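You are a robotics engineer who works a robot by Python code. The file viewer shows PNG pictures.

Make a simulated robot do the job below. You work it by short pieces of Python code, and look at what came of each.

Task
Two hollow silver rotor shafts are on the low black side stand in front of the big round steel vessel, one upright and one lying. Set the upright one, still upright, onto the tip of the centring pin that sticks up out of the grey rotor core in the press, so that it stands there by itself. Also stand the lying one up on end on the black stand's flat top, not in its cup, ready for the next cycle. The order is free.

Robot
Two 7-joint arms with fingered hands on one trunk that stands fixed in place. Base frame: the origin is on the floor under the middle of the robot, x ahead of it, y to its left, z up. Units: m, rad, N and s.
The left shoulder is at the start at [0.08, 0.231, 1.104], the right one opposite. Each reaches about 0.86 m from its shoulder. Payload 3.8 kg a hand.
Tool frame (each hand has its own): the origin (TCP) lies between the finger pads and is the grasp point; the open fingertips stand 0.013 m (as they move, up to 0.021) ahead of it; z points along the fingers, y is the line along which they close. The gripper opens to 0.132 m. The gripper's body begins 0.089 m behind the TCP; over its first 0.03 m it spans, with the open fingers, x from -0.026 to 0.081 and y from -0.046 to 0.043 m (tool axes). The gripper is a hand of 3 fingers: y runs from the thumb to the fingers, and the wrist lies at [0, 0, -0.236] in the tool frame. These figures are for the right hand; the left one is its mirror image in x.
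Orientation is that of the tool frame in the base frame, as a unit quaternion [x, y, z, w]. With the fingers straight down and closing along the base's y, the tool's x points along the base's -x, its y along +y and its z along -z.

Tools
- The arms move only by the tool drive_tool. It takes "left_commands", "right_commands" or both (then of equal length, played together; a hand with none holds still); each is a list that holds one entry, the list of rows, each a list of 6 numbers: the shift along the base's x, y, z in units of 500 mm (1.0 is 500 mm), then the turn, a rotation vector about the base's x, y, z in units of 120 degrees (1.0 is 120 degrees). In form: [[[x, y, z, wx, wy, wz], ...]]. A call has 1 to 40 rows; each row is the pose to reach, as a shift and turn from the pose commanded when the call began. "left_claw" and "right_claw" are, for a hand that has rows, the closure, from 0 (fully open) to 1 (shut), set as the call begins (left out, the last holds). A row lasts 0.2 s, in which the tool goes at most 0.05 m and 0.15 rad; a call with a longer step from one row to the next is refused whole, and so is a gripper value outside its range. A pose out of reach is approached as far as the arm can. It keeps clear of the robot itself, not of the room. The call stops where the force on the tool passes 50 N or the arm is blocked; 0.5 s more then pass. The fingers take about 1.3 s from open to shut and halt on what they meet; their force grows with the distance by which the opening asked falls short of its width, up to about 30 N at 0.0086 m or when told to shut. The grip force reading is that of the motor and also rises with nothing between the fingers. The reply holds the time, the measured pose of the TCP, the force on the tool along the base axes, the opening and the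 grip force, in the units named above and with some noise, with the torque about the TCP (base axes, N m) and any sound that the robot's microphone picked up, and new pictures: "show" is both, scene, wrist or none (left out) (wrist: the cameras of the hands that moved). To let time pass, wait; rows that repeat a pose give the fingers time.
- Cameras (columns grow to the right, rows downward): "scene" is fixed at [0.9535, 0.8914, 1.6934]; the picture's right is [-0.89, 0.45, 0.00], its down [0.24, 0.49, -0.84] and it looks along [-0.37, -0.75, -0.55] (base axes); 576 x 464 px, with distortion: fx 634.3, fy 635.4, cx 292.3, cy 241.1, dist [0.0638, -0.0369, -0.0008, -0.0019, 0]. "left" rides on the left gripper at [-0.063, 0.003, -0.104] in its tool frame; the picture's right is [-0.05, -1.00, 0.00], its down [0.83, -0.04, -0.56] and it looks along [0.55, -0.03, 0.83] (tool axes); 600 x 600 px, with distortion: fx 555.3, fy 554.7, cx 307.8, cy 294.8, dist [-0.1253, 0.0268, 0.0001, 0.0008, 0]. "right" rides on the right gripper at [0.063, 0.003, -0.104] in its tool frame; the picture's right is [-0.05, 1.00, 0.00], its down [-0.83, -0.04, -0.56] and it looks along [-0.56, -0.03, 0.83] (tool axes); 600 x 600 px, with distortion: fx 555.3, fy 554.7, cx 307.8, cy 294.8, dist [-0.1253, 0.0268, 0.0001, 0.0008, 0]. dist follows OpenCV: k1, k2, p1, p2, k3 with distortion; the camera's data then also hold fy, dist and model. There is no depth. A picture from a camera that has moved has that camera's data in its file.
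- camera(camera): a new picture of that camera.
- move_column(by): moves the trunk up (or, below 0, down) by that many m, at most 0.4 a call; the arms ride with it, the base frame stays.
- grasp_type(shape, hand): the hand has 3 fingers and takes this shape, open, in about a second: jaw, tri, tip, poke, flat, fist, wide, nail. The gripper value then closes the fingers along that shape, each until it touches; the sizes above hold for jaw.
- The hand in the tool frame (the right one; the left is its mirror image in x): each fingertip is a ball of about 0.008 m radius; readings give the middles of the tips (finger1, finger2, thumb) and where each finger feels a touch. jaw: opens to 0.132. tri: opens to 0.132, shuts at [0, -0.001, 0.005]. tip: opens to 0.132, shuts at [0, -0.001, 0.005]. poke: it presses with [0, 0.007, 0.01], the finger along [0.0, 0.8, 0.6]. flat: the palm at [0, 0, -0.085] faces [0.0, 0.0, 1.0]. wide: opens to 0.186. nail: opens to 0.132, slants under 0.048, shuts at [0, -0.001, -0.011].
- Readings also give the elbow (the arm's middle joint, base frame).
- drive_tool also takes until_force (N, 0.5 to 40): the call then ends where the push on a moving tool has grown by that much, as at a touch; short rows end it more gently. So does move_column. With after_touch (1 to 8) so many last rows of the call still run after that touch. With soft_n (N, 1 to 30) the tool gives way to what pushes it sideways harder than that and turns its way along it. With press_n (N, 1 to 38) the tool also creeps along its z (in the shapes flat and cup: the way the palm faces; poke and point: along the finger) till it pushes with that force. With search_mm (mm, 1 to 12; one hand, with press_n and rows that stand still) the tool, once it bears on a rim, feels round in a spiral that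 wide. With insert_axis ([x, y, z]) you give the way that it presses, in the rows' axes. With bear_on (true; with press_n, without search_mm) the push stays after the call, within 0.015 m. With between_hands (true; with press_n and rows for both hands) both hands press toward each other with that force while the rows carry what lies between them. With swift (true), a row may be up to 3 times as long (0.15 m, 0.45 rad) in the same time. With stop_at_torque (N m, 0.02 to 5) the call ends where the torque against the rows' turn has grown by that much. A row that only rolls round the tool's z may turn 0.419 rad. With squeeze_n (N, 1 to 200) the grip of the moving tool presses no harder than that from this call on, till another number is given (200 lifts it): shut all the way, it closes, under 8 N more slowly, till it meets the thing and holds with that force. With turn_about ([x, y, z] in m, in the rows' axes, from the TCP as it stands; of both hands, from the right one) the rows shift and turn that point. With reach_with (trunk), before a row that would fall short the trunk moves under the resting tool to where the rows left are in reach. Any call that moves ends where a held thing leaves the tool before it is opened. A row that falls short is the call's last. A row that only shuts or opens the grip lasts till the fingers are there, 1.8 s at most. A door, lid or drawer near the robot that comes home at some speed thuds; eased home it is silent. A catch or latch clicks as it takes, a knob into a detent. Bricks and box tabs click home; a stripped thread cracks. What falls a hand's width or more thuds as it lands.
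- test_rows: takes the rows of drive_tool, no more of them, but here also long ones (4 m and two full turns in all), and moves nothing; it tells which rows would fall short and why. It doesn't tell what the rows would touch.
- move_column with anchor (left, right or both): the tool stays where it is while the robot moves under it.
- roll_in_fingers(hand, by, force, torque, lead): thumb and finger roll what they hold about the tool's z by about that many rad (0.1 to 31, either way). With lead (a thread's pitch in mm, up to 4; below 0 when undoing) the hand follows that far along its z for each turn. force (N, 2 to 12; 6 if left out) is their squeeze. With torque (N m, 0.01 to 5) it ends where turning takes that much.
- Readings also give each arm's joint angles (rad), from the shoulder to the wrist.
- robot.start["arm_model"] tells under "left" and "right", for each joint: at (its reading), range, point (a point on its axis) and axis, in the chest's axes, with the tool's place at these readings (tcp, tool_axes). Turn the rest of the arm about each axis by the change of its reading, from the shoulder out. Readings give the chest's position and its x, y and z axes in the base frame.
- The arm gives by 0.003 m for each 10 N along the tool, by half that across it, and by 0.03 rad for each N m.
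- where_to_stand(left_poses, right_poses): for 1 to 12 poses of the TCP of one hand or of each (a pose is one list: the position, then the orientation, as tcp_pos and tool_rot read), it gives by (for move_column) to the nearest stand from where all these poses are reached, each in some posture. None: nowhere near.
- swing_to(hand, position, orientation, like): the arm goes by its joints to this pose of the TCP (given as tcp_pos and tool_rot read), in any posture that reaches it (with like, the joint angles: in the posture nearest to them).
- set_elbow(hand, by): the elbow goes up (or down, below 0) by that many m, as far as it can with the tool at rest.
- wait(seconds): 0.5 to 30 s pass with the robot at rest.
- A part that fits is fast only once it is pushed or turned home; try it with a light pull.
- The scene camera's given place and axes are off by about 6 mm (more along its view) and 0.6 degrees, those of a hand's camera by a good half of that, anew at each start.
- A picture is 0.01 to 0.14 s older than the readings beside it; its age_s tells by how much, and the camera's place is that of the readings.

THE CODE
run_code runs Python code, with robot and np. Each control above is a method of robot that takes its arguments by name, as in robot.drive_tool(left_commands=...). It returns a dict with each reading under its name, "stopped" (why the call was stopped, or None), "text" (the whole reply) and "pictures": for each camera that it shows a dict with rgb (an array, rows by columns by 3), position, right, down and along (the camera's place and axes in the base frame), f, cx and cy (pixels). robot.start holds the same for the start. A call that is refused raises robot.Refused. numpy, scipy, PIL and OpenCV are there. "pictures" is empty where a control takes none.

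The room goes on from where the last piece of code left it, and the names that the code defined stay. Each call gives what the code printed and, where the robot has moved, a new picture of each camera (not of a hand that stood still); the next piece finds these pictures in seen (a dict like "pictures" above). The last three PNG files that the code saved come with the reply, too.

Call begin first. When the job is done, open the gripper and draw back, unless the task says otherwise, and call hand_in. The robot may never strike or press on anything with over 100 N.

Request:
begin()

```text
The code runs in /workdir/runs/start0.
clock: 0.0
left_tcp_pos: [0.3724, -0.0005, 1.2398]
left_tool_rot: [0.0, 1.0, 0.0, 0.0]
left_force: [0.0, 0.0, 0.9]
left_torque: [0.01, 0.0, 0.03]
left_gripper_width: 0.1319
left_grip_force: 0.0
left_shape: jaw
left_fingertips: [[-0.0124, 0.0742, 0.0049], [0.0117, 0.0735, 0.005], [0.0, -0.0754, 0.0038]]
left_joint angles: [2.752, 0.735, -1.237, 1.316, -0.853, 2.011, -0.154]
left_elbow: [0.3074, 0.2524, 1.3317]
right_tcp_pos: [0.2824, -0.2414, 1.2608]
right_tool_rot: [0.0, 1.0, 0.001, 0.0]
right_force: [0.5, -0.6, 0.9]
right_torque: [0.02, -0.02, 0.02]
right_gripper_width: 0.1319
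right_grip_force: 0.0
right_shape: jaw
right_fingertips: [[0.0119, 0.0732, 0.0046], [-0.0114, 0.0744, 0.0048], [-0.0006, -0.0753, 0.0036]]
right_joint angles: [0.604, 2.56, 0.642, 1.599, -0.431, 2.004, 2.334]
right_elbow: [0.0862, -0.4105, 1.3473]
trunk travel left (down, up): [-0.382, 0.099]
chest position: [0.0389, 0.0005, 1.0825]
chest axes: [[0.899, -0.0004, -0.438], [0.0004, 1.0, 0.0], [0.438, -0.0002, 0.899]]
at 0 s; pictures: scene, right, left
```

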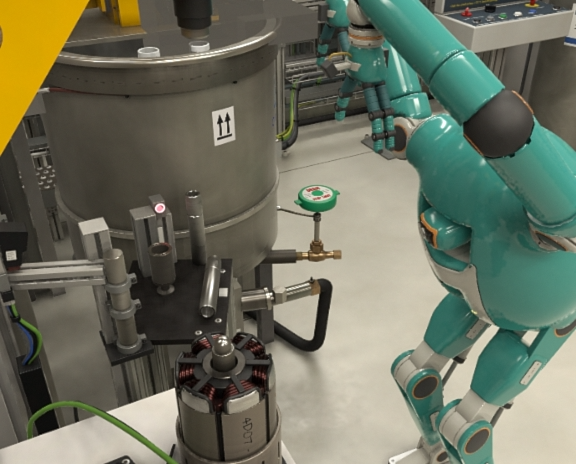

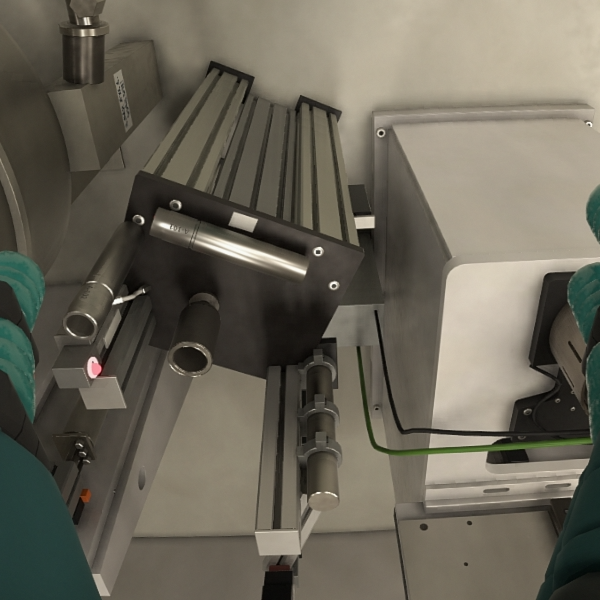

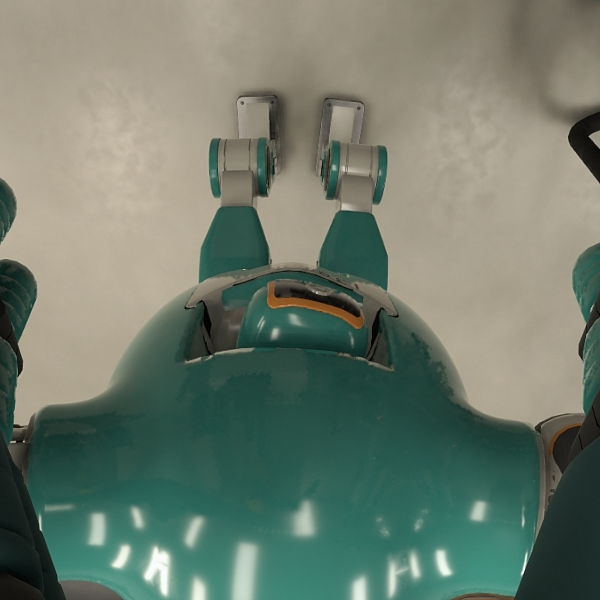

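```python
import cv2, json
from PIL import Image
s=robot.start
print(s.keys())
for k,p in s['pictures'].items():
    print(k,{a:(b if a!='rgb' else b.shape) for a,b in p.items()})
print(s['arm_model'])
def save(img,name,crop=None,scale=2):
    if crop: img=img[crop[1]:crop[3],crop[0]:crop[2]]
    Image.fromarray(cv2.resize(np.ascontiguousarray(img),None,fx=scale,fy=scale,interpolation=cv2.INTER_CUBIC)).save(name)
save(s['pictures']['scene']['rgb'],'a.png',scale=2)
save(s['pictures']['scene']['rgb'],'b.png',crop=(60,170,320,464),scale=4)
save(s['pictures']['right']['rgb'],'c.png',scale=2)
```

```text
dict_keys(['stopped', 'text', 'clock', 'left_tcp_pos', 'left_tool_rot', 'left_force', 'left_torque', 'left_gripper_width', 'left_grip_force', 'left_shape', 'left_fingertips', 'left_joint angles', 'left_elbow', 'right_tcp_pos', 'right_tool_rot', 'right_force', 'right_torque', 'right_gripper_width', 'right_grip_force', 'right_shape', 'right_fingertips', 'right_joint angles', 'right_elbow', 'trunk travel left (down, up)', 'chest position', 'chest axes', 'pictures', 'arm_model'])
scene {'position': array([0.9535, 0.8914, 1.6934]), 'right': array([-0.8944,  0.4473,  0.    ]), 'down': array([ 0.2442,  0.4882, -0.8379]), 'along': array([-0.3748, -0.7494, -0.5459]), 'f': 634.3, 'cx': 292.3, 'cy': 241.1, 'fy': 635.4, 'dist': array([ 0.0638, -0.0369, -0.0008, -0.0019,  0.    ]), 'model': 'radial', 'age_s': 0.048, 'rgb': (464, 576, 3)}
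right {'position': array([ 0.2202, -0.2388,  1.3633]), 'right': array([ 0.0534,  0.9986, -0.    ]), 'down': array([ 0.8307, -0.0443,  0.555 ]), 'along': array([ 0.5542, -0.0297, -0.8319]), 'f': 555.3, 'cx': 307.8, 'cy': 294.8, 'fy': 554.7, 'dist': array([-1.253e-01,  2.680e-02,  1.000e-04,  8.000e-04,  0.000e+00]), 'model': 'radial', 'age_s': 0.039, 'rgb': (600, 600, 3)}
left {'position': array([0.4353, 0.0029, 1.342 ]), 'right': array([ 0.0518, -0.9987,  0.0019]), 'down': array([-0.8309, -0.0421,  0.5547]), 'along': array([-0.5539, -0.0302, -0.832 ]), 'f': 555.3, 'cx': 307.8, 'cy': 294.8, 'fy': 554.7, 'dist': array([-1.253e-01,  2.680e-02,  1.000e-04,  8.000e-04,  0.000e+00]), 'model': 'radial', 'age_s': 0.036, 'rgb': (600, 600, 3)}
{'left': {'at': [2.75291, 0.73478, -1.23657, 1.3165, -0.85416, 2.00992, -0.15446], 'range': [[-1.15192, 2.96706], [-0.40143, 2.56563], [-2.56563, 2.56563], [0.03491, 2.51327], [-2.86234, 2.86234], [-2.00713, 2.00713], [-3.00197, 3.00197]], 'point': [[0.02, 0.1739, 0.0], [0.0277, 0.2313, 0.0375], [0.061, 0.2462, 0.1271], [0.134, 0.2525, 0.3426], [0.1391, 0.179, 0.4097], [0.1267, -0.002, 0.4995], [0.1508, -0.002, 0.45]], 'axis': [[0.0, -0.9553, -0.2955], [-0.9254, -0.112, 0.362], [-0.3437, -0.1544, -0.9263], [0.9266, -0.2162, -0.3078], [0.0614, 0.8942, -0.4434], [0.8884, 0.1536, 0.4326], [-0.4379, 0.0004, 0.899]], 'slides': [False, False, False, False, False, False, False], 'tcp': [0.2302, -0.0021, 0.287], 'tool_axes': [[-0.899, 0.0002, -0.4379], [0.0004, 1.0, -0.0002], [0.4379, -0.0004, -0.899]]}, 'right': {'at': [0.60406, 2.56005, 0.6428, 1.59872, -0.43092, 2.00346, 2.33385], 'range': [[-1.15192, 2.96706], [-0.40143, 2.56563], [-2.56563, 2.56563], [0.03491, 2.51327], [-2.86234, 2.86234], [-2.00713, 2.00713], [-3.00197, 3.00197]], 'point': [[0.02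, -0.1739, 0.0], [0.0316, -0.2419, 0.0034], [-0.0033, -0.2982, 0.0739], [-0.0731, -0.4116, 0.2585], [-0.0448, -0.3686, 0.3439], [0.0373, -0.2417, 0.4784], [0.0614, -0.2417, 0.429]], 'axis': [[0.0, -0.9553, 0.2955], [-0.8231, -0.1678, -0.5426], [-0.3612, -0.5826, 0.7281], [-0.8442, 0.5359, 0.0101], [0.4059, 0.6271, 0.6648], [-0.6209, 0.723, -0.3029], [0.4386, 0.0002, -0.8987]], 'slides': [False, False, False, False, False, False, False], 'tcp': [0.141, -0.2417, 0.266], 'tool_axes': [[-0.8987, 0.0004, -0.4386], [0.0003, 1.0, 0.0004], [0.4386, 0.0002, -0.8987]]}}
at 0 s; pictures: a.png, b.png, c.png
```

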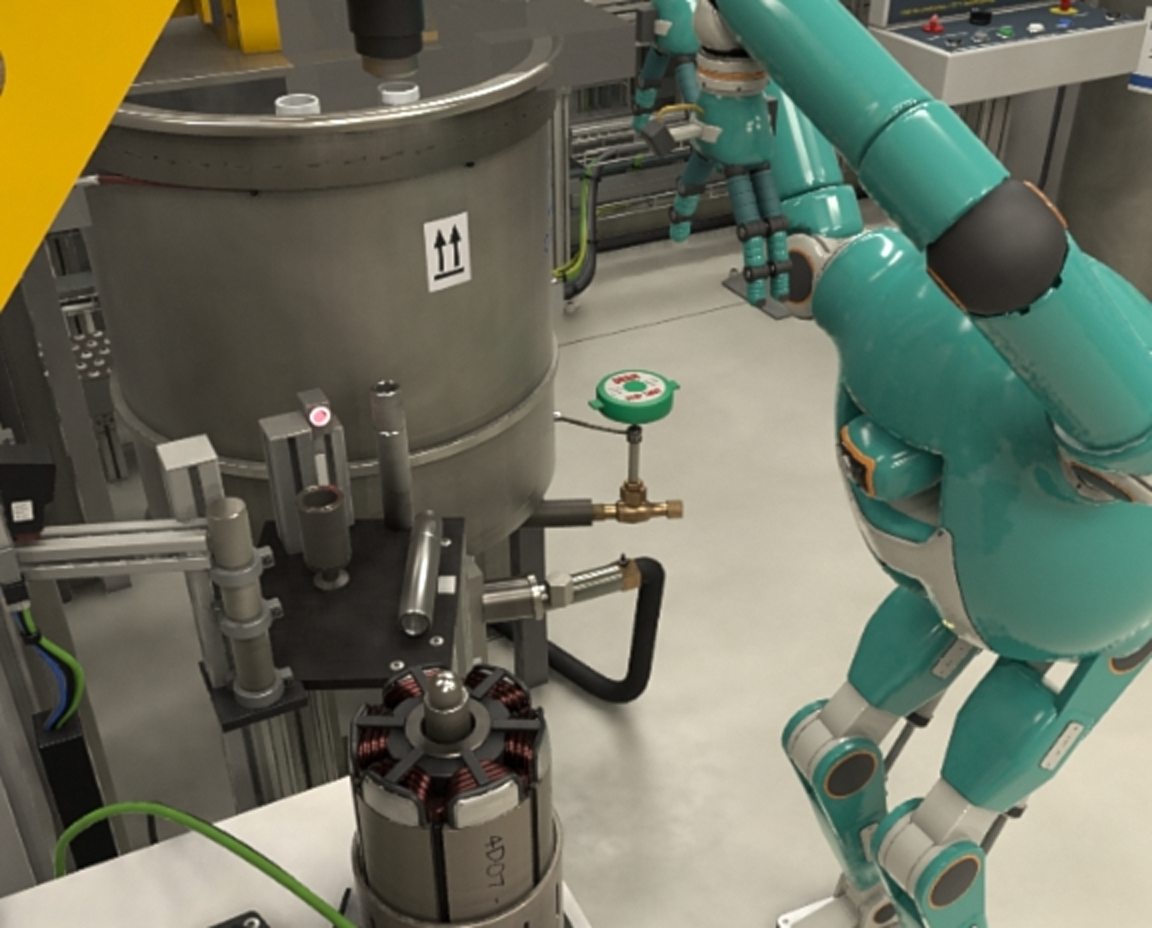

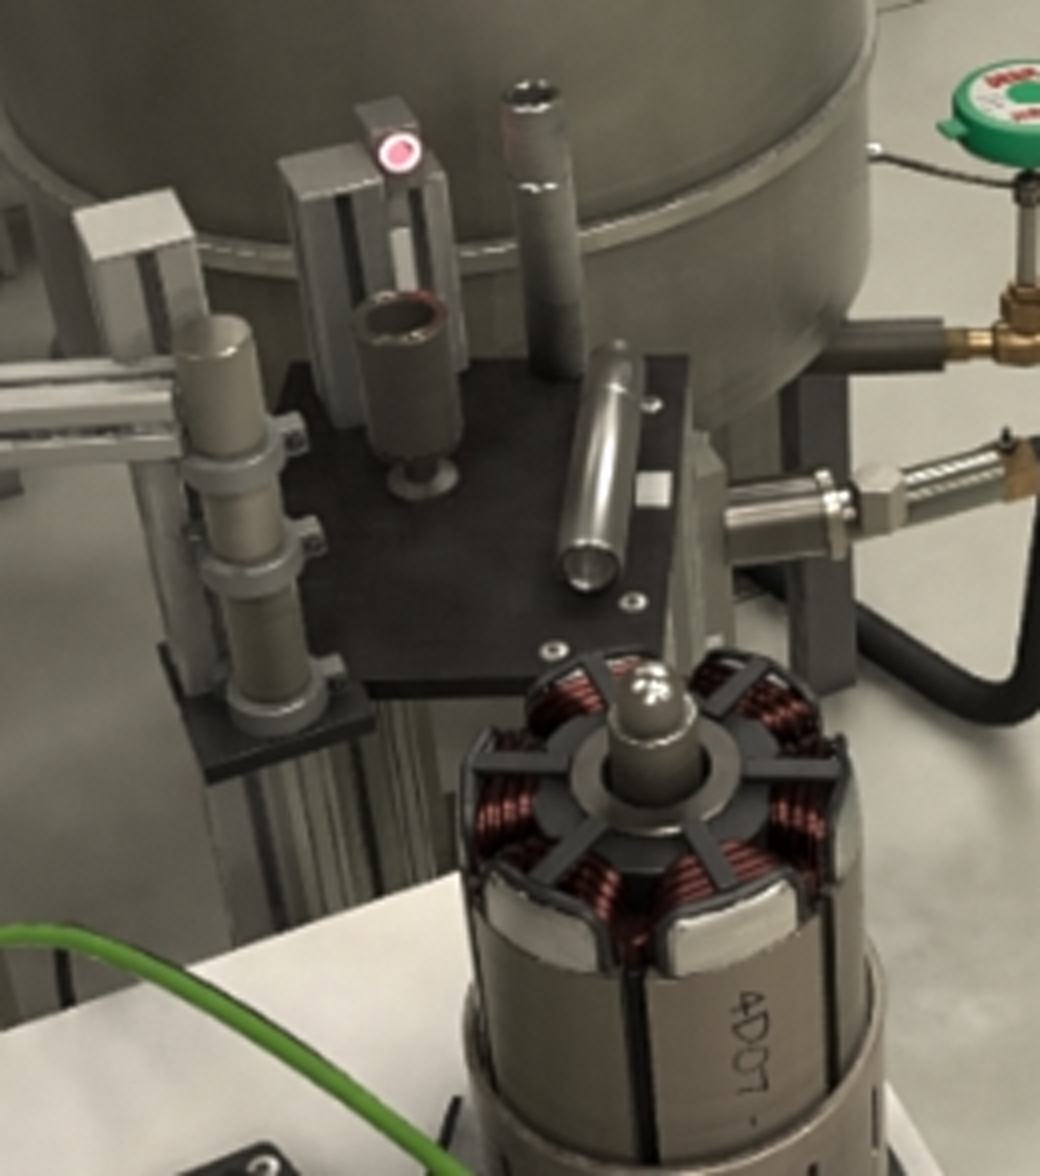

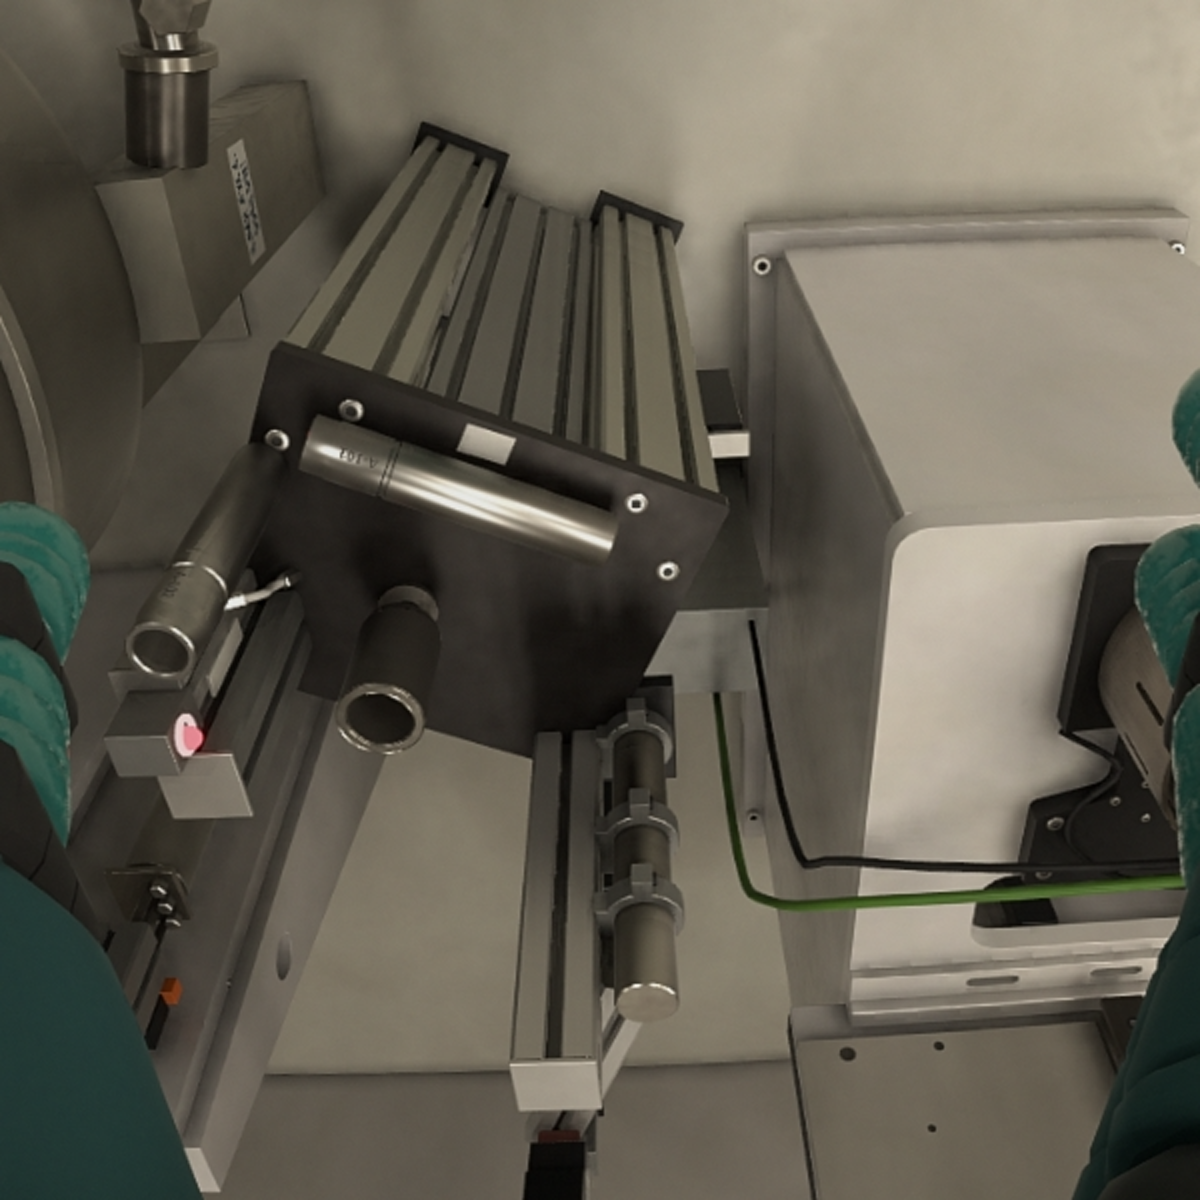

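```python
from scipy.spatial.transform import Rotation as Rot
def Kd(p): return np.array([[p['f'],0,p['cx']],[0,p.get('fy',p['f']),p['cy']],[0,0,1.]]),np.array(p['dist'],float)
def camR(p):
    M=np.array([p['right'],p['down'],p['along']],float).T
    u,_,v=np.linalg.svd(M); return u@v
def ray(p,uv):
    K,d=Kd(p)
    n=cv2.undistortPointsIter(np.array([[uv]],float),K,d,None,None,(3,50,1e-9))[0,0]
    v=camR(p)@np.array([n[0],n[1],1]); return np.array(p['position'],float),v/np.linalg.norm(v)
def proj(p,X):
    K,d=Kd(p); X=np.atleast_2d(np.array(X,float))
    Xc=(X-p['position'])@camR(p)
    return cv2.projectPoints(Xc,np.zeros(3),np.zeros(3),K,d)[0][:,0]
def tri(*obs):
    A=np.zeros((3,3));b=np.zeros(3);rs=[]
    for p,uv in obs:
        o,v=ray(p,uv);M=np.eye(3)-np.outer(v,v);A+=M;b+=M@o;rs.append((o,M))
    X=np.linalg.solve(A,b)
    return X,[round(float(np.linalg.norm(M@(X-o))),4) for o,M in rs]
def onz(p,uv,z):
    o,v=ray(p,uv);return o+v*(z-o[2])/v[2]
np.set_printoptions(precision=4,suppress=True)
S0=s['pictures']['scene'];R0=s['pictures']['right']
pts={'up top':((193,193),(80.5,324)),'cup top':((160,248.5),(190,359)),'led':((160,208),(94,367.5)),
'screwA':((218,320),(318,251.5)),'screwB':((198.5,332.5),(334,285.5)),'screwC':((223,271),(175.5,205)),'white':((223.5,292),(243,222)),
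'cyl top':((114,254),(324,500)),'corner':((232,259),(139,172))}
for k,(a,b) in pts.items(): print(k,*tri((S0,a),(R0,b)))
```

```text
up top [ 0.5437 -0.4914  0.9136] [0.0002, 0.0002]
cup top [ 0.6644 -0.411   0.8294] [0.0009, 0.0009]
led [ 0.6282 -0.51    0.8827] [0.0008, 0.0008]
screwA [ 0.5885 -0.2431  0.7013] [0.0027, 0.0027]
screwB [ 0.6451 -0.2228  0.7004] [0.0029, 0.0029]
screwC [ 0.5062 -0.4238  0.7042] [0.0041, 0.0041]
white [ 0.5374 -0.3395  0.7022] [0.0034, 0.0034]
cyl top [ 0.7952 -0.2498  0.9506] [0.0002, 0.0002]
corner [ 0.4613 -0.4653  0.7017] [0.0013, 0.0013]
at 0 s; pictures: none, as the robot has not moved
```

```python
ST={'last':s}
def upd(r):
    ST['last']=r; return r
def pose(h,r=None):
    r=r or ST['last']; return np.array(r[h+'_tcp_pos'],float),Rot.from_quat(r[h+'_tool_rot'])
def mkrows(dp,drv,step=0.03,rstep=0.1,n=None):
    n=n or max(1,int(np.ceil(max(np.linalg.norm(dp)/step,np.linalg.norm(drv)/rstep))))
    return [list(np.r_[np.array(dp)*t/0.5,np.array(drv)*t/np.radians(120)]) for t in np.arange(1,n+1)/n]
def rows_to(h,p=None,R=None,**k):
    p0,R0_=pose(h)
    dp=np.zeros(3) if p is None else np.array(p)-p0
    drv=np.zeros(3) if R is None else (R*R0_.inv()).as_rotvec()
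    return mkrows(dp,drv,**k)
def brief(r,h):
    print(h,'pos',np.array(r[h+'_tcp_pos']),'rot',np.array(r[h+'_tool_rot']),'F',r[h+'_force'],'T',r[h+'_torque'],'w',r[h+'_gripper_width'],'gf',r[h+'_grip_force'],'stopped',r['stopped'])
    print('   joints',r[h+'_joint angles'],'elbow',r[h+'_elbow'],'t',r['clock'])
def go(h,p=None,R=None,step=0.03,rstep=0.1,claw=None,**kw):
    rows=rows_to(h,p,R,step=step,rstep=rstep)
    assert len(rows)<=40,len(rows)
    a={h+'_commands':[rows]}
    if claw is not None:a[h+'_claw']=claw
    r=upd(robot.drive_tool(**a,**kw));brief(r,h);return r
def rel(h,dp=(0,0,0),drv=(0,0,0),step=0.03,rstep=0.1,n=None,claw=None,**kw):
    rows=mkrows(np.array(dp,float),np.array(drv,float),step,rstep,n)
    a={h+'_commands':[rows]}
    if claw is not None:a[h+'_claw']=claw
    r=upd(robot.drive_tool(**a,**kw));brief(r,h);return r
def test(h,p=None,R=None):
    r=robot.test_rows(**{h+'_commands':[rows_to(h,p,R)]});print(r['text']);return r
def ori(h,yaw,pitch,roll=0):
    # camera-on-top orientation: fingers point at heading yaw, pitch degrees below horizontal
    y,p=np.radians([yaw,pitch])
    z=np.array([np.cos(y)*np.cos(p),np.sin(y)*np.cos(p),-np.sin(p)])
    up=np.array([np.cos(y)*np.sin(p),np.sin(y)*np.sin(p),np.cos(p)])
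    x=up if h=='right' else -up
    return Rot.from_matrix(np.array([x,np.cross(z,x),z]).T)*Rot.from_rotvec([0,0,np.radians(roll)])
test('left',[0.40,0.25,1.2],ori('left',-10,30))
test('left',[0.40,0.3,1.15],ori('left',-20,10))
test('left',[0.35,0.35,1.15],ori('left',-20,20))
```

```text
every row is in reach
left fingertips at the last pose, as now bent (base frame): [[0.422, 0.32, 1.207], [0.411, 0.322, 1.186], [0.39, 0.174, 1.197]]
left hand would fall short: row 11, 12, 13, 14, 15 (row 11: joint 4 at its end (1 is at the shoulder); short by 0.007 m and 0.035 rad; the last pose is in reach with the trunk moved by -0.1 m; with reach_with the robot looks for a place from which the rows are in reach)
left fingertips at the last pose, as now bent (base frame): [[0.431, 0.366, 1.16], [0.427, 0.367, 1.137], [0.377, 0.227, 1.149]]
left hand would fall short: row 11, 12, 13 (row 11: joint 2, 4 at its end (1 is at the shoulder); short by 0.016 m and 0.052 rad; another posture of the arm reaches the last pose; with reach_with the robot looks for a place from which the rows are in reach)
left fingertips at the last pose, as now bent (base frame): [[0.383, 0.415, 1.159], [0.375, 0.418, 1.136], [0.327, 0.277, 1.148]]
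at 0 s; pictures: scene
```

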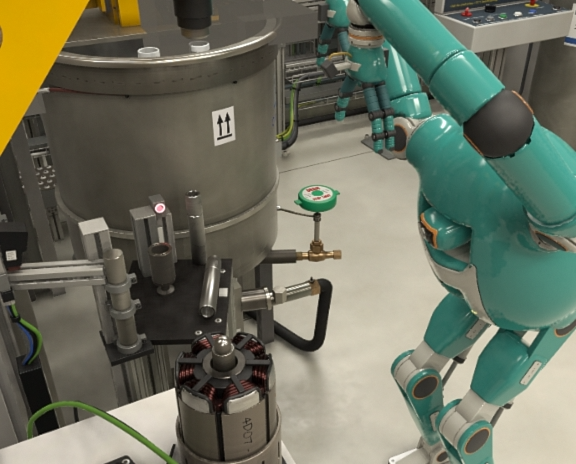

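```python
r=go('left',[0.40,0.25,1.2],ori('left',-10,30))
```

```text
left pos [0.401  0.2494 1.1999] rot [ 0.076  0.863 -0.042  0.498] F [-0.1, 0.2, 0.7] T [-0.02, -0.01, -0.01] w 0.1319 gf 0.1 stopped None
   joints [2.487, 1.988, -0.986, 2.499, -1.445, 1.372, -0.543] elbow [0.1033, 0.5426, 1.1932] t 2.7
at 3 s; pictures: scene, left
```

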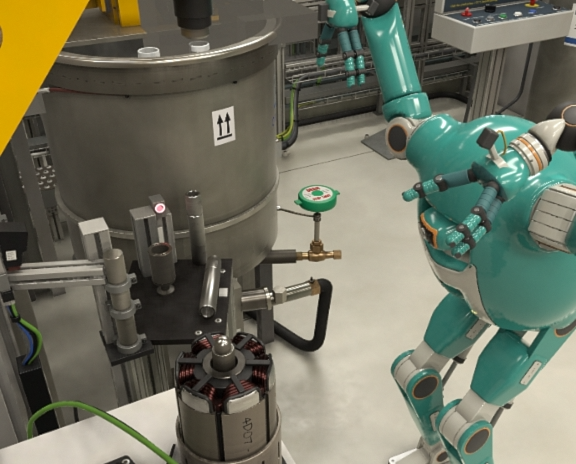

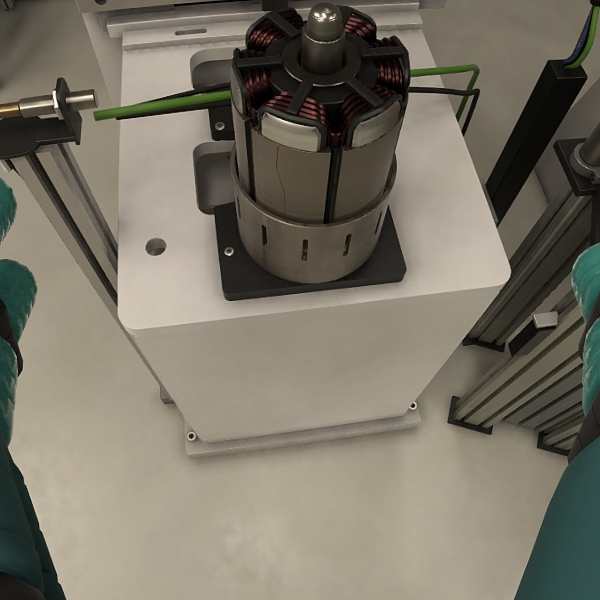

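```python
L1=seen['left']
print(tri((L1,(324,12)),(S0,(223,338))))
test('left',[0.45,0.25,1.25],ori('left',-15,0))
r=go('left',[0.45,0.25,1.25],ori('left',-15,0))
```

```text
(array([0.7166, 0.1817, 1.0299]), [0.0025, 0.0025])
left hand would fall short: row 3, 4, 5, 6 (row 3: joint 2, 4 at its end (1 is at the shoulder); short by 0.004 m and 0.052 rad; another posture of the arm reaches the last pose; with reach_with the robot looks for a place from which the rows are in reach)
left fingertips at the last pose, as now bent (base frame): [[0.473, 0.319, 1.261], [0.473, 0.319, 1.237], [0.433, 0.176, 1.25]]
left pos [0.423  0.249  1.2217] rot [ 0.083  0.802 -0.066  0.588] F [0.6, 0.3, 0.0] T [-0.04, -0.02, 0.0] w 0.1319 gf 0.0 stopped None
   joints [1.503, 2.557, -0.356, 2.508, -1.466, 0.541, -0.538] elbow [-0.0409, 0.4695, 1.2713] t 4.1
at 4 s; pictures: scene, left
```

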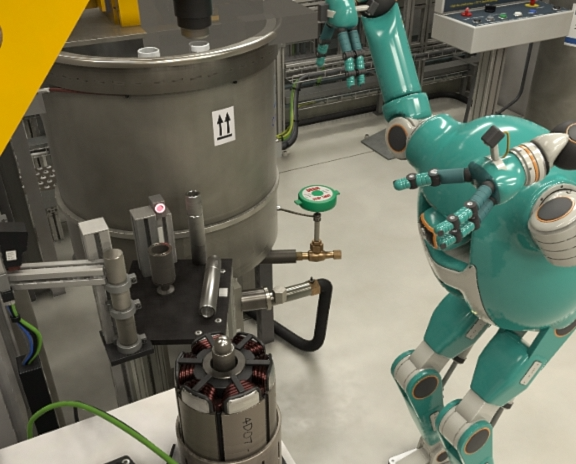

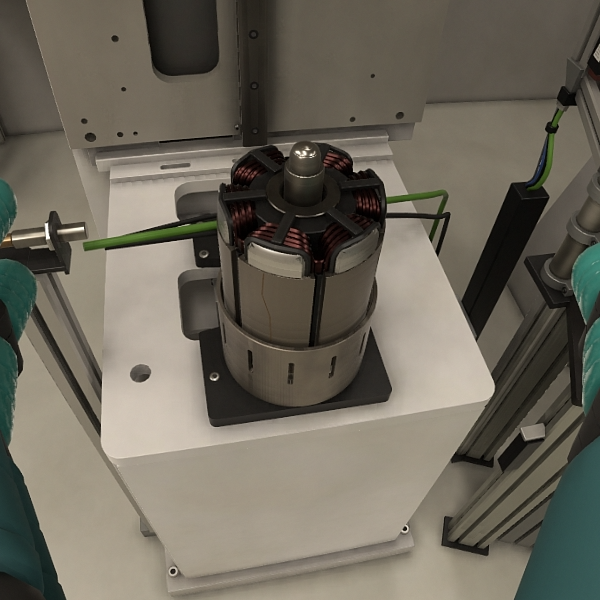

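```python
L2=seen['left']
print(tri((L2,(306,148)),(S0,(223,338))))
for z in [1.03,1.2,1.3,1.35,1.4,1.45]: print(z,proj(S0,[0.717,0.182,z]))
save(L2['rgb'],'a.png',crop=(200,120,400,320),scale=5)
save(S0['rgb'],'b.png',crop=(60,0,320,120),scale=4)
test('left',[0.55,0.33,1.15],ori('left',-35,10))
test('left',[0.60,0.33,1.10],ori('left',-45,0))
```

```text
(array([0.7177, 0.1826, 1.0327]), [0.001, 0.001])
1.03 [[223.7872 339.475 ]]
1.2 [[216.7471 247.7611]]
1.3 [[211.7322 184.3022]]
1.35 [[208.9137 149.2612]]
1.4 [[205.8511 111.642 ]]
1.45 [[202.5121  71.1069]]
every row is in reach
left fingertips at the last pose, as now bent (base frame): [[0.596, 0.386, 1.161], [0.593, 0.389, 1.137], [0.508, 0.266, 1.149]]
every row is in reach
left fingertips at the last pose, as now bent (base frame): [[0.654, 0.379, 1.112], [0.654, 0.379, 1.088], [0.548, 0.274, 1.1]]
at 4 s; pictures: scene, a.png, b.png
```

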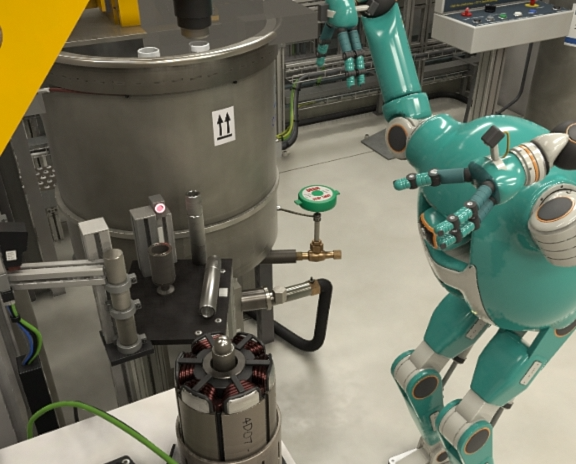

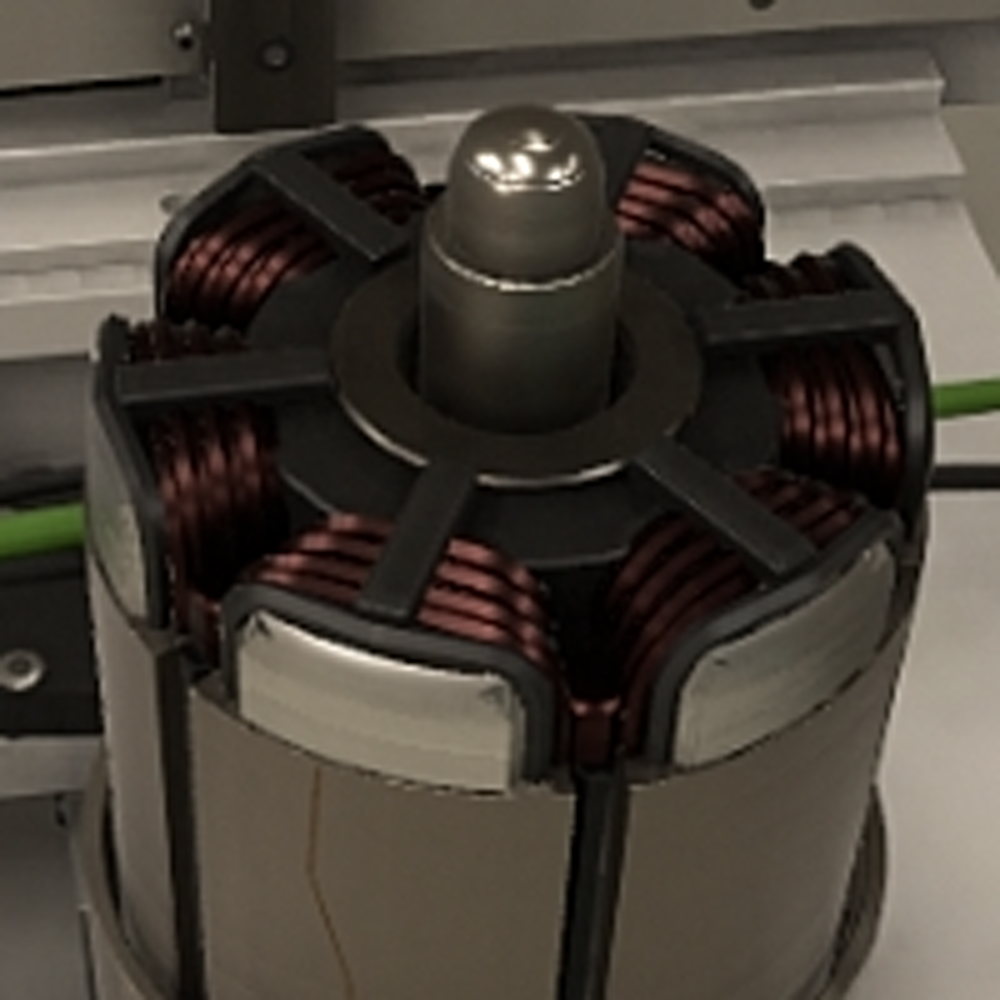

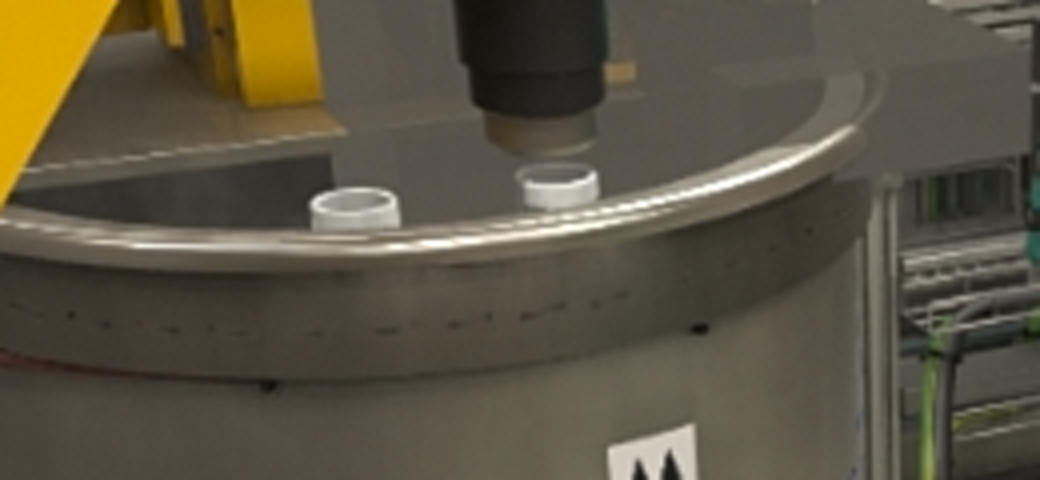

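```python
r=go('left',[0.55,0.33,1.15],ori('left',-35,10))
L3=robot.camera(camera='left')['pictures']['left']
save(L3['rgb'],'a.png',scale=1.5)
```

```text
left pos [0.5469 0.3273 1.1513] rot [ 0.231  0.729 -0.19   0.615] F [0.2, 0.1, -0.8] T [0.03, -0.01, 0.02] w 0.1319 gf 0.1 stopped None
   joints [2.311, 2.143, -1.712, 2.072, -0.597, 0.325, -2.306] elbow [0.0721, 0.5495, 1.1641] t 5.9
at 6 s; pictures: scene, left, a.png
```

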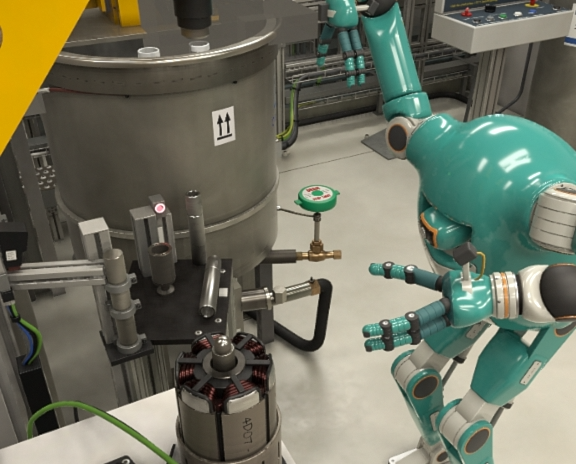

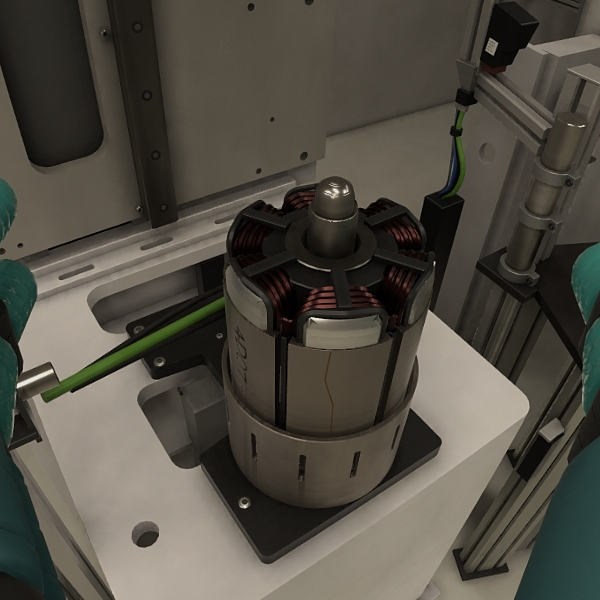

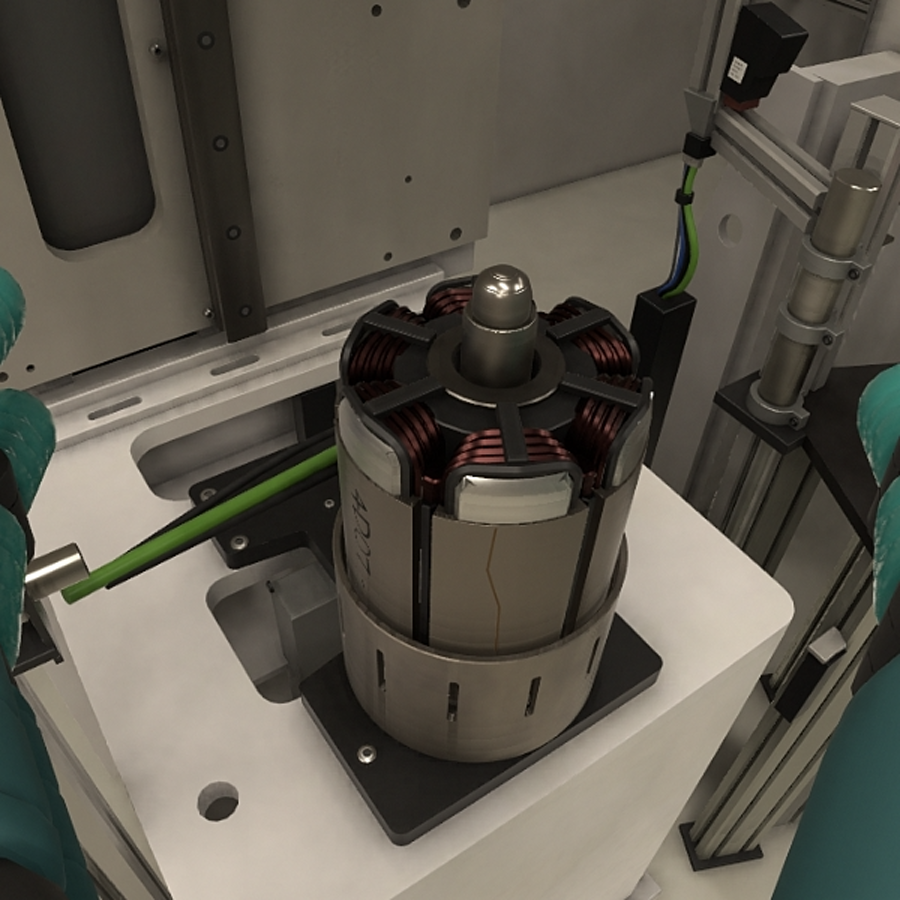

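```python
t=test('left',[0.63,0.31,1.08],ori('left',-55,-10))
if 'every row' in t['text']:
    r=go('left',[0.63,0.31,1.08],ori('left',-55,-10))
    L4=robot.camera(camera='left')['pictures']['left']
    u=proj(L4,[0.717,0.182,1.01])[0].astype(int);print(u)
    save(L4['rgb'],'a.png',crop=(u[0]-80,u[1]-80,u[0]+80,u[1]+80),scale=6)
    u=proj(L3,[0.717,0.182,1.01])[0].astype(int);print(u)
    save(L3['rgb'],'b.png',crop=(u[0]-80,u[1]-80,u[0]+80,u[1]+80),scale=6)
```

```text
left hand would fall short: row 2, 3, 4, 5 (row 2: joint 1, 7 at its end (1 is at the shoulder); short by 0.007 m and 0.035 rad; another posture of the arm reaches the last pose; with reach_with the robot looks for a place from which the rows are in reach)
left fingertips at the last pose, as now bent (base frame): [[0.693, 0.352, 1.091], [0.696, 0.349, 1.067], [0.571, 0.267, 1.08]]
at 6 s; pictures: scene
```

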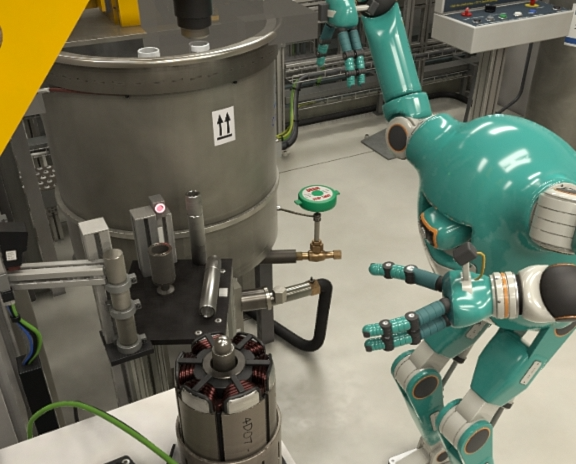

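```python
from scipy.optimize import least_squares
AM=s['arm_model']
def chest(r=None):
    r=r or ST['last']; M=np.array(r['chest axes']).T; u,_,v=np.linalg.svd(M); return np.array(r['chest position']),u@v
def fk(h,q,ch=None,full=False):
    m=AM[h];cp,cR=ch or chest()
    R=np.eye(3);t=np.zeros(3);pts=[]
    for i in range(7):
        a=np.array(m['axis'][i]);a/=np.linalg.norm(a);p=np.array(m['point'][i])
        pts.append(cp+cR@(R@p+t))
        Ri=Rot.from_rotvec(a*(q[i]-m['at'][i])).as_matrix()
        t=R@(p-Ri@p)+t;R=R@Ri
    P=cp+cR@(R@np.array(m['tcp'])+t);RR=Rot.from_matrix(cR@R@np.array(m['tool_axes']).T)
    return (P,RR,np.array(pts)) if full else (P,RR)
def ik(h,p,R,q0,ch=None,w=0.01):
    lo,hi=np.array(AM[h]['range']).T;q0=np.clip(q0,lo+1e-3,hi-1e-3)
    def f(q):
        P,RR=fk(h,q,ch);return np.r_[(P-p)*10,(RR*R.inv()).as_rotvec()*3,w*(q-q0)]
    o=least_squares(f,q0,bounds=(lo,hi),max_nfev=80)
    return o.x,np.linalg.norm(o.fun[:6])
def iks(h,p,R,n=16,ch=None):
    lo,hi=np.array(AM[h]['range']).T;rng=np.random.default_rng(0);out=[]
    for i in range(n):
        q,e=ik(h,np.array(p),R,lo+(hi-lo)*(0.15+0.7*rng.random(7)),ch)
        if e<0.01: out.append((min((q-lo).min(),(hi-q).min()),q,fk(h,q,ch,True)[2][3]))
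    out.sort(key=lambda x:-x[0])
    for m,q,e in out[:6]: print('  margin %.2f'%m,q.round(2),'elbow',e.round(2))
    return out
for h in ['left','right']:
    P,RR=fk(h,ST['last'][h+'_joint angles']);print(P,RR.as_quat(),pose(h)[0],pose(h)[1].as_quat())
print(ST['last']['chest position'],ST['last']['chest axes'])
print('left view');o=iks('left',[0.63,0.31,1.08],ori('left',-55,-10))
for yaw,pit in [(30,0),(30,25),(10,20)]:
    print('right at pin',yaw,pit);o=iks('right',[0.717,0.182,1.15],ori('right',yaw,pit))
for yaw,pit in [(-30,0),(-30,25),(-10,20)]:
    print('right at upright',yaw,pit);o=iks('right',[0.544,-0.491,0.85],ori('right',yaw,pit))
```

```text
[0.5461 0.3284 1.1514] [ 0.2327  0.7289 -0.1912  0.6148] [0.5469 0.3273 1.1513] [ 0.2311  0.7293 -0.1901  0.6153]
[ 0.2813 -0.2413  1.2595] [0.0005 1.     0.0006 0.0013] [ 0.2815 -0.2435  1.2596] [0.001 1.    0.001 0.001]
[0.038, 0.0002, 1.0826] [[0.8998, 0.0, -0.4363], [0.0001, 1.0, 0.0002], [0.4363, -0.0002, 0.8998]]
left view
  margin 0.53 [ 1.89  1.65 -1.8   1.51  0.85  0.96  2.48] elbow [0.22 0.52 1.15]
  margin 0.53 [ 0.98  0.67  0.55  1.49 -1.31  1.26 -2.48] elbow [0.27 0.41 0.87]
  margin 0.47 [ 0.92  0.79  0.42  1.48 -1.14  1.12 -2.53] elbow [0.25 0.44 0.89]
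  margin 0.46 [ 1.62  1.66 -1.45  1.51 -2.4  -0.9  -0.6 ] elbow [0.21 0.53 1.13]
  margin 0.45 [ 0.9   0.82  0.39  1.48 -1.1   1.09 -2.55] elbow [0.24 0.45 0.89]
  margin 0.42 [ 1.52  1.65 -1.33  1.51 -2.44 -0.88 -0.57] elbow [0.21 0.53 1.12]
right at pin 30 0
  margin 0.54 [ 1.7   0.14 -0.5   1.32  0.01 -0.84  2.23] elbow [ 0.38 -0.15  0.99]
  margin 0.37 [ 1.64 -0.03 -0.26  1.31 -0.05 -0.83  1.97] elbow [ 0.36 -0.12  0.97]
  margin 0.27 [ 2.41  0.5  -1.77  1.33  0.19 -0.72 -2.74] elbow [ 0.38 -0.2   1.21]
  margin 0.01 [ 1.64 -0.4   0.25  1.31 -0.16 -0.79  1.42] elbow [ 0.3  -0.03  0.96]
  margin 0.00 [ 2.24  0.52 -1.51  1.33  0.18 -0.76 -3.  ] elbow [ 0.4  -0.21  1.17]
  margin 0.00 [ 2.24  0.52 -1.51  1.33  0.18 -0.76 -3.  ] elbow [ 0.4  -0.21  1.17]
right at pin 30 25
  margin 0.62 [ 2.03  0.22 -0.61  1.05  0.56 -1.16  2.12] elbow [ 0.4  -0.15  1.1 ]
  margin 0.62 [ 2.35  0.45 -1.37  1.07 -2.06  0.83 -0.67] elbow [ 0.39 -0.18  1.2 ]
  margin 0.53 [ 2.16  0.36 -0.96  1.06 -2.33  1.02 -0.84] elbow [ 0.4  -0.17  1.15]
  margin 0.52 [ 2.45  0.46 -1.57  1.07 -1.93  0.73 -0.6 ] elbow [ 0.38 -0.18  1.23]
  margin 0.49 [ 2.13  0.34 -0.9   1.06 -2.37  1.05 -0.87] elbow [ 0.4  -0.17  1.14]
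  margin 0.49 [ 2.41  0.46 -1.49  1.07  1.16 -0.77  2.52] elbow [ 0.38 -0.18  1.22]
right at pin 10 20
  margin 0.39 [ 2.02 -0.01 -0.49  0.96 -0.   -1.31  2.37] elbow [ 0.37 -0.08  1.08]
  margin 0.39 [ 2.58  0.27 -1.8   0.98 -2.06  0.94 -0.12] elbow [ 0.35 -0.11  1.24]
  margin 0.33 [ 2.   -0.07 -0.36  0.96 -0.11 -1.31  2.29] elbow [ 0.36 -0.07  1.07]
  margin 0.25 [ 2.24  0.22 -1.1   0.97 -2.61  1.22 -0.42] elbow [ 0.38 -0.12  1.16]
  margin 0.13 [ 2.18  0.18 -0.95  0.97 -2.73  1.26 -0.5 ] elbow [ 0.38 -0.12  1.14]
  margin 0.00 [ 2.12  0.13 -0.8   0.97 -2.86  1.29 -0.59] elbow [ 0.38 -0.11  1.12]
right at upright -30 0
  margin 0.48 [ 0.32  0.29  0.34  2.03 -0.56 -0.57  2.36] elbow [ 0.06 -0.34  0.76]
  margin 0.48 [ 0.36  0.2   0.41  2.03 -0.47 -0.52  2.19] elbow [ 0.06 -0.31  0.76]
  margin 0.46 [ 0.82  1.51 -1.08  2.05 -0.55 -1.46 -2.53] elbow [ 0.17 -0.55  1.03]
  margin 0.45 [ 1.14  1.55 -1.49  2.06 -0.5  -1.53 -2.41] elbow [ 0.2  -0.54  1.06]
  margin 0.45 [ 0.26  0.98 -0.15  2.03  2.41  1.05  0.04] elbow [ 0.07 -0.5   0.88]
  margin 0.34 [ 0.49  1.37 -0.63  2.04  2.52  1.34  0.42] elbow [ 0.13 -0.55  0.98]
right at upright -30 25
  margin 0.37 [ 0.36  0.83  0.18  2.14  0.02 -1.24  2.48] elbow [ 0.09 -0.48  0.85]
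  margin 0.33 [ 1.47  1.75 -1.6   2.18  0.06 -1.16 -2.61] elbow [ 0.18 -0.54  1.13]
  margin 0.28 [ 0.95  1.73 -1.01  2.17  0.09 -1.17 -2.73] elbow [ 0.16 -0.55  1.1 ]
  margin 0.00 [-0.53  2.57  0.08  2.08  0.12 -1.06 -1.91] elbow [ 0.27 -0.43  1.23]
  margin 0.00 [ 0.44  1.53 -0.35  2.15  0.1  -1.19 -3.  ] elbow [ 0.13 -0.56  1.04]
right at upright -10 20
  margin 0.43 [ 0.27  0.61  0.49  2.08  0.48 -0.86  1.77] elbow [ 0.05 -0.43  0.81]
  margin 0.41 [ 0.73  1.87 -0.99  2.1  -0.44 -0.77 -2.4 ] elbow [ 0.13 -0.55  1.14]
  margin 0.41 [ 0.78  0.03  1.04  2.1   0.49 -1.28  0.92] elbow [ 0.18 -0.25  0.77]
  margin 0.40 [ 1.31  1.88 -1.61  2.11 -0.48 -0.79 -2.36] elbow [ 0.14 -0.55  1.15]
  margin 0.39 [ 0.85 -0.01  1.12  2.11  0.47 -1.33  0.83] elbow [ 0.2  -0.23  0.78]
  margin 0.37 [ 0.06  1.15  0.21  2.07  0.15 -0.65  2.64] elbow [ 0.04 -0.54  0.94]
at 6 s; pictures: none, as the robot has not moved
```

```python
def circ_res(c,obs):
    out=[]
    for p,uv in obs:
        X=onz(p,uv,c[2]);out.append(np.hypot(X[0]-c[0],X[1]-c[1])-c[3])
    return np.array(out)
obs=[(S0,(u/2,v/2)) for u,v in [(115,395),(150,437),(240,465),(360,467),(430,453),(500,420),(540,385),(556,350)]]+[(R0,(u/2,v/2)) for u,v in [(2,310),(25,380),(45,450),(50,500)]]
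o=least_squares(circ_res,[0.6,-1.0,0.65,0.35],args=(obs,));print(o.x,o.fun)
V=o.x
obs=[(S0,(u/2,v/2)) for u,v in [(115,112),(200,122),(300,125),(400,117),(480,100),(540,72),(557,45)]]
o=least_squares(lambda c:circ_res([V[0],V[1],c[0],c[1]],obs),[1.1,0.35]);print(o.x,o.fun)
for k,uv in {'valve green':(317,193),'pipe':(257,298)}.items():
    print(k,[onz(S0,uv,z).round(2) for z in (0.3,0.4,0.5,0.6,0.7)])
print(tri((S0,(267,297)),(R0,(84,25))))
```

```text
[ 0.4678 -0.9977  0.706   0.3585] [-0.0006  0.0004 -0.0015  0.0028  0.0034 -0.0046 -0.0042  0.0041  0.0018
 -0.0011  0.0003 -0.0008]
[1.2069 0.3711] [-0.007  -0.009   0.0001  0.0069  0.0076  0.0019 -0.0004]
valve green [array([-0.28, -1.33,  0.3 ]), array([-0.19, -1.17,  0.4 ]), array([-0.11, -1.01,  0.5 ]), array([-0.02, -0.85,  0.6 ]), array([ 0.07, -0.69,  0.7 ])]
pipe [array([ 0.27, -0.75,  0.3 ]), array([ 0.32, -0.63,  0.4 ]), array([ 0.37, -0.51,  0.5 ]), array([ 0.42, -0.4 ,  0.6 ]), array([ 0.47, -0.28,  0.7 ])]
(array([ 0.3052, -0.5986,  0.423 ]), [0.0052, 0.0052])
at 6 s; pictures: none, as the robot has not moved
```

```python
for p,yaw,pit in [([0.45,-0.38,1.02],-25,20),([0.44,-0.45,0.82],-20,0),([0.544,-0.491,0.81],-20,0),([0.55,-0.45,1.0],-20,0),([0.62,-0.15,1.15],10,0),([0.717,0.182,1.12],30,0),([0.717,0.182,1.12],40,0)]:
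    print(p,yaw,pit)
    q,e=ik('right',np.array(p),ori('right',yaw,pit),np.array([0.8,0.5,0,2,0,-0.8,2.3]));print(q.round(2),round(e,4),fk('right',q,full=True)[2][3])
print(robot.where_to_stand(right_poses=[list(np.r_[p,ori('right',y,0).as_quat()]) for p,y in [([0.544,-0.491,0.81],-20),([0.717,0.182,1.12],30)]])['text'])
```

```text
[0.45, -0.38, 1.02] -25 20
[ 0.17  1.66  0.52  2.51  0.67 -1.48  3.  ] 0.5311 [ 0.1109 -0.5611  1.0998]
[0.44, -0.45, 0.82] -20 0
[-0.04  0.15  0.36  2.23 -0.3  -0.27  2.16] 0.0001 [-0.071  -0.3022  0.782 ]
[0.544, -0.491, 0.81] -20 0
[ 0.25  0.32  0.38  1.91 -0.29 -0.29  2.2 ] 0.0001 [ 0.0324 -0.3486  0.7675]
[0.55, -0.45, 1.0] -20 0
[ 0.42  0.64  0.36  2.33 -0.06 -0.98  2.19] 0.0 [ 0.1037 -0.4321  0.8124]
[0.62, -0.15, 1.15] 10 0
[ 1.22  0.61 -0.13  2.25  0.15 -1.38  2.13] 0.0001 [ 0.3287 -0.3519  0.9048]
[0.717, 0.182, 1.12] 30 0
[ 1.6   0.04 -0.38  1.33 -0.06 -0.8   2.1 ] 0.0001 [ 0.3627 -0.1355  0.9547]
[0.717, 0.182, 1.12] 40 0
[ 1.61  0.16 -0.43  1.32  0.29 -0.67  1.94] 0.0001 [ 0.3772 -0.1702  0.9648]
by: 0.0
at 6 s; pictures: scene
```

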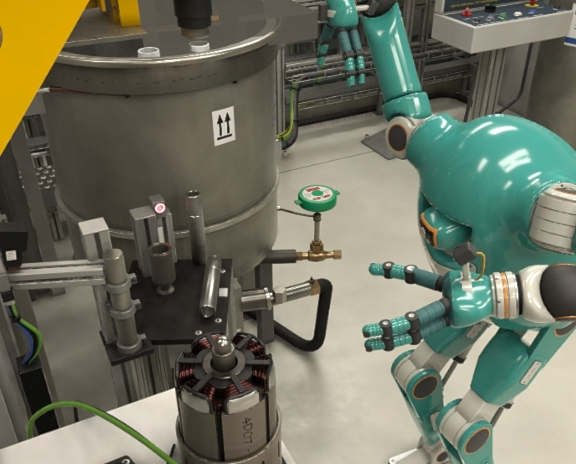

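```python
pT=np.array([0.53,-0.27,1.06]);RT=ori('right',0,0)
q,e=ik('right',pT,RT,np.array([0.6,0.7,0.2,2.2,0,-0.9,2.2]));print(q,e)
q0=np.array(ST['last']['right_joint angles'])
for t in np.linspace(0,1,11):
    P,RR,pts=fk('right',q0+(q-q0)*t,full=True);print(P,pts[3],pts[5])
qT=q
```

```text
[ 0.6541  0.9772 -0.0005  2.5133  0.04   -1.1801  2.4857] 0.22222402436459782
[ 0.2813 -0.2413  1.2595] [ 0.0851 -0.4117  1.3468] [ 0.2806 -0.2415  1.4958]
[ 0.3266 -0.2131  1.2353] [ 0.0965 -0.4526  1.3159] [ 0.3058 -0.2924  1.457 ]
[ 0.3669 -0.1845  1.23  ] [ 0.1081 -0.4876  1.2786] [ 0.3276 -0.3327  1.4098]
[ 0.4041 -0.1649  1.2393] [ 0.1197 -0.516   1.2359] [ 0.3452 -0.3613  1.3569]
[ 0.44   -0.1608  1.2548] [ 0.131  -0.5369  1.189 ] [ 0.3579 -0.3776  1.3011]
[ 0.4753 -0.1736  1.266 ] [ 0.1418 -0.5497  1.1391] [ 0.3651 -0.3817  1.2455]
[ 0.5089 -0.1996  1.2632] [ 0.1517 -0.5541  1.0876] [ 0.3664 -0.3747  1.1931]
[ 0.5378 -0.2311  1.2396] [ 0.1606 -0.5499  1.0358] [ 0.3618 -0.3583  1.1462]
[ 0.5576 -0.2589  1.194 ] [ 0.168  -0.5373  0.9852] [ 0.3514 -0.3349  1.107 ]
[ 0.5634 -0.2749  1.1305] [ 0.1739 -0.5165  0.9371] [ 0.3355 -0.3071  1.0767]
[ 0.5511 -0.2747  1.0574] [ 0.178  -0.4881  0.8928] [ 0.3147 -0.2779  1.0557]
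at 6 s; pictures: none, as the robot has not moved
```

```python
pT=np.array([0.58,-0.27,1.03]);RT=ori('right',0,0)
q,e=ik('right',pT,RT,np.array([0.6,0.7,0.2,2.2,0,-0.9,2.2]));print(q,e)
r=upd(robot.swing_to(hand='right',position=list(pT),orientation=list(RT.as_quat()),like=list(q)));brief(r,'right')
```

```text
[ 0.6724  0.6545  0.0389  2.4064 -0.0021 -1.1032  2.1768] 2.4836159583756417e-05
right pos [ 0.5803 -0.2705  1.0302] rot [0.707 0.    0.708 0.001] F [1.1, -0.2, 0.3] T [0.02, 0.0, 0.0] w 0.132 gf 0.1 stopped None
   joints [2.567, -0.295, 2.536, 2.428, 0.178, -1.538, -0.476] elbow [0.3052, -0.0058, 1.1707] t 19.6
at 20 s; pictures: scene, right
```

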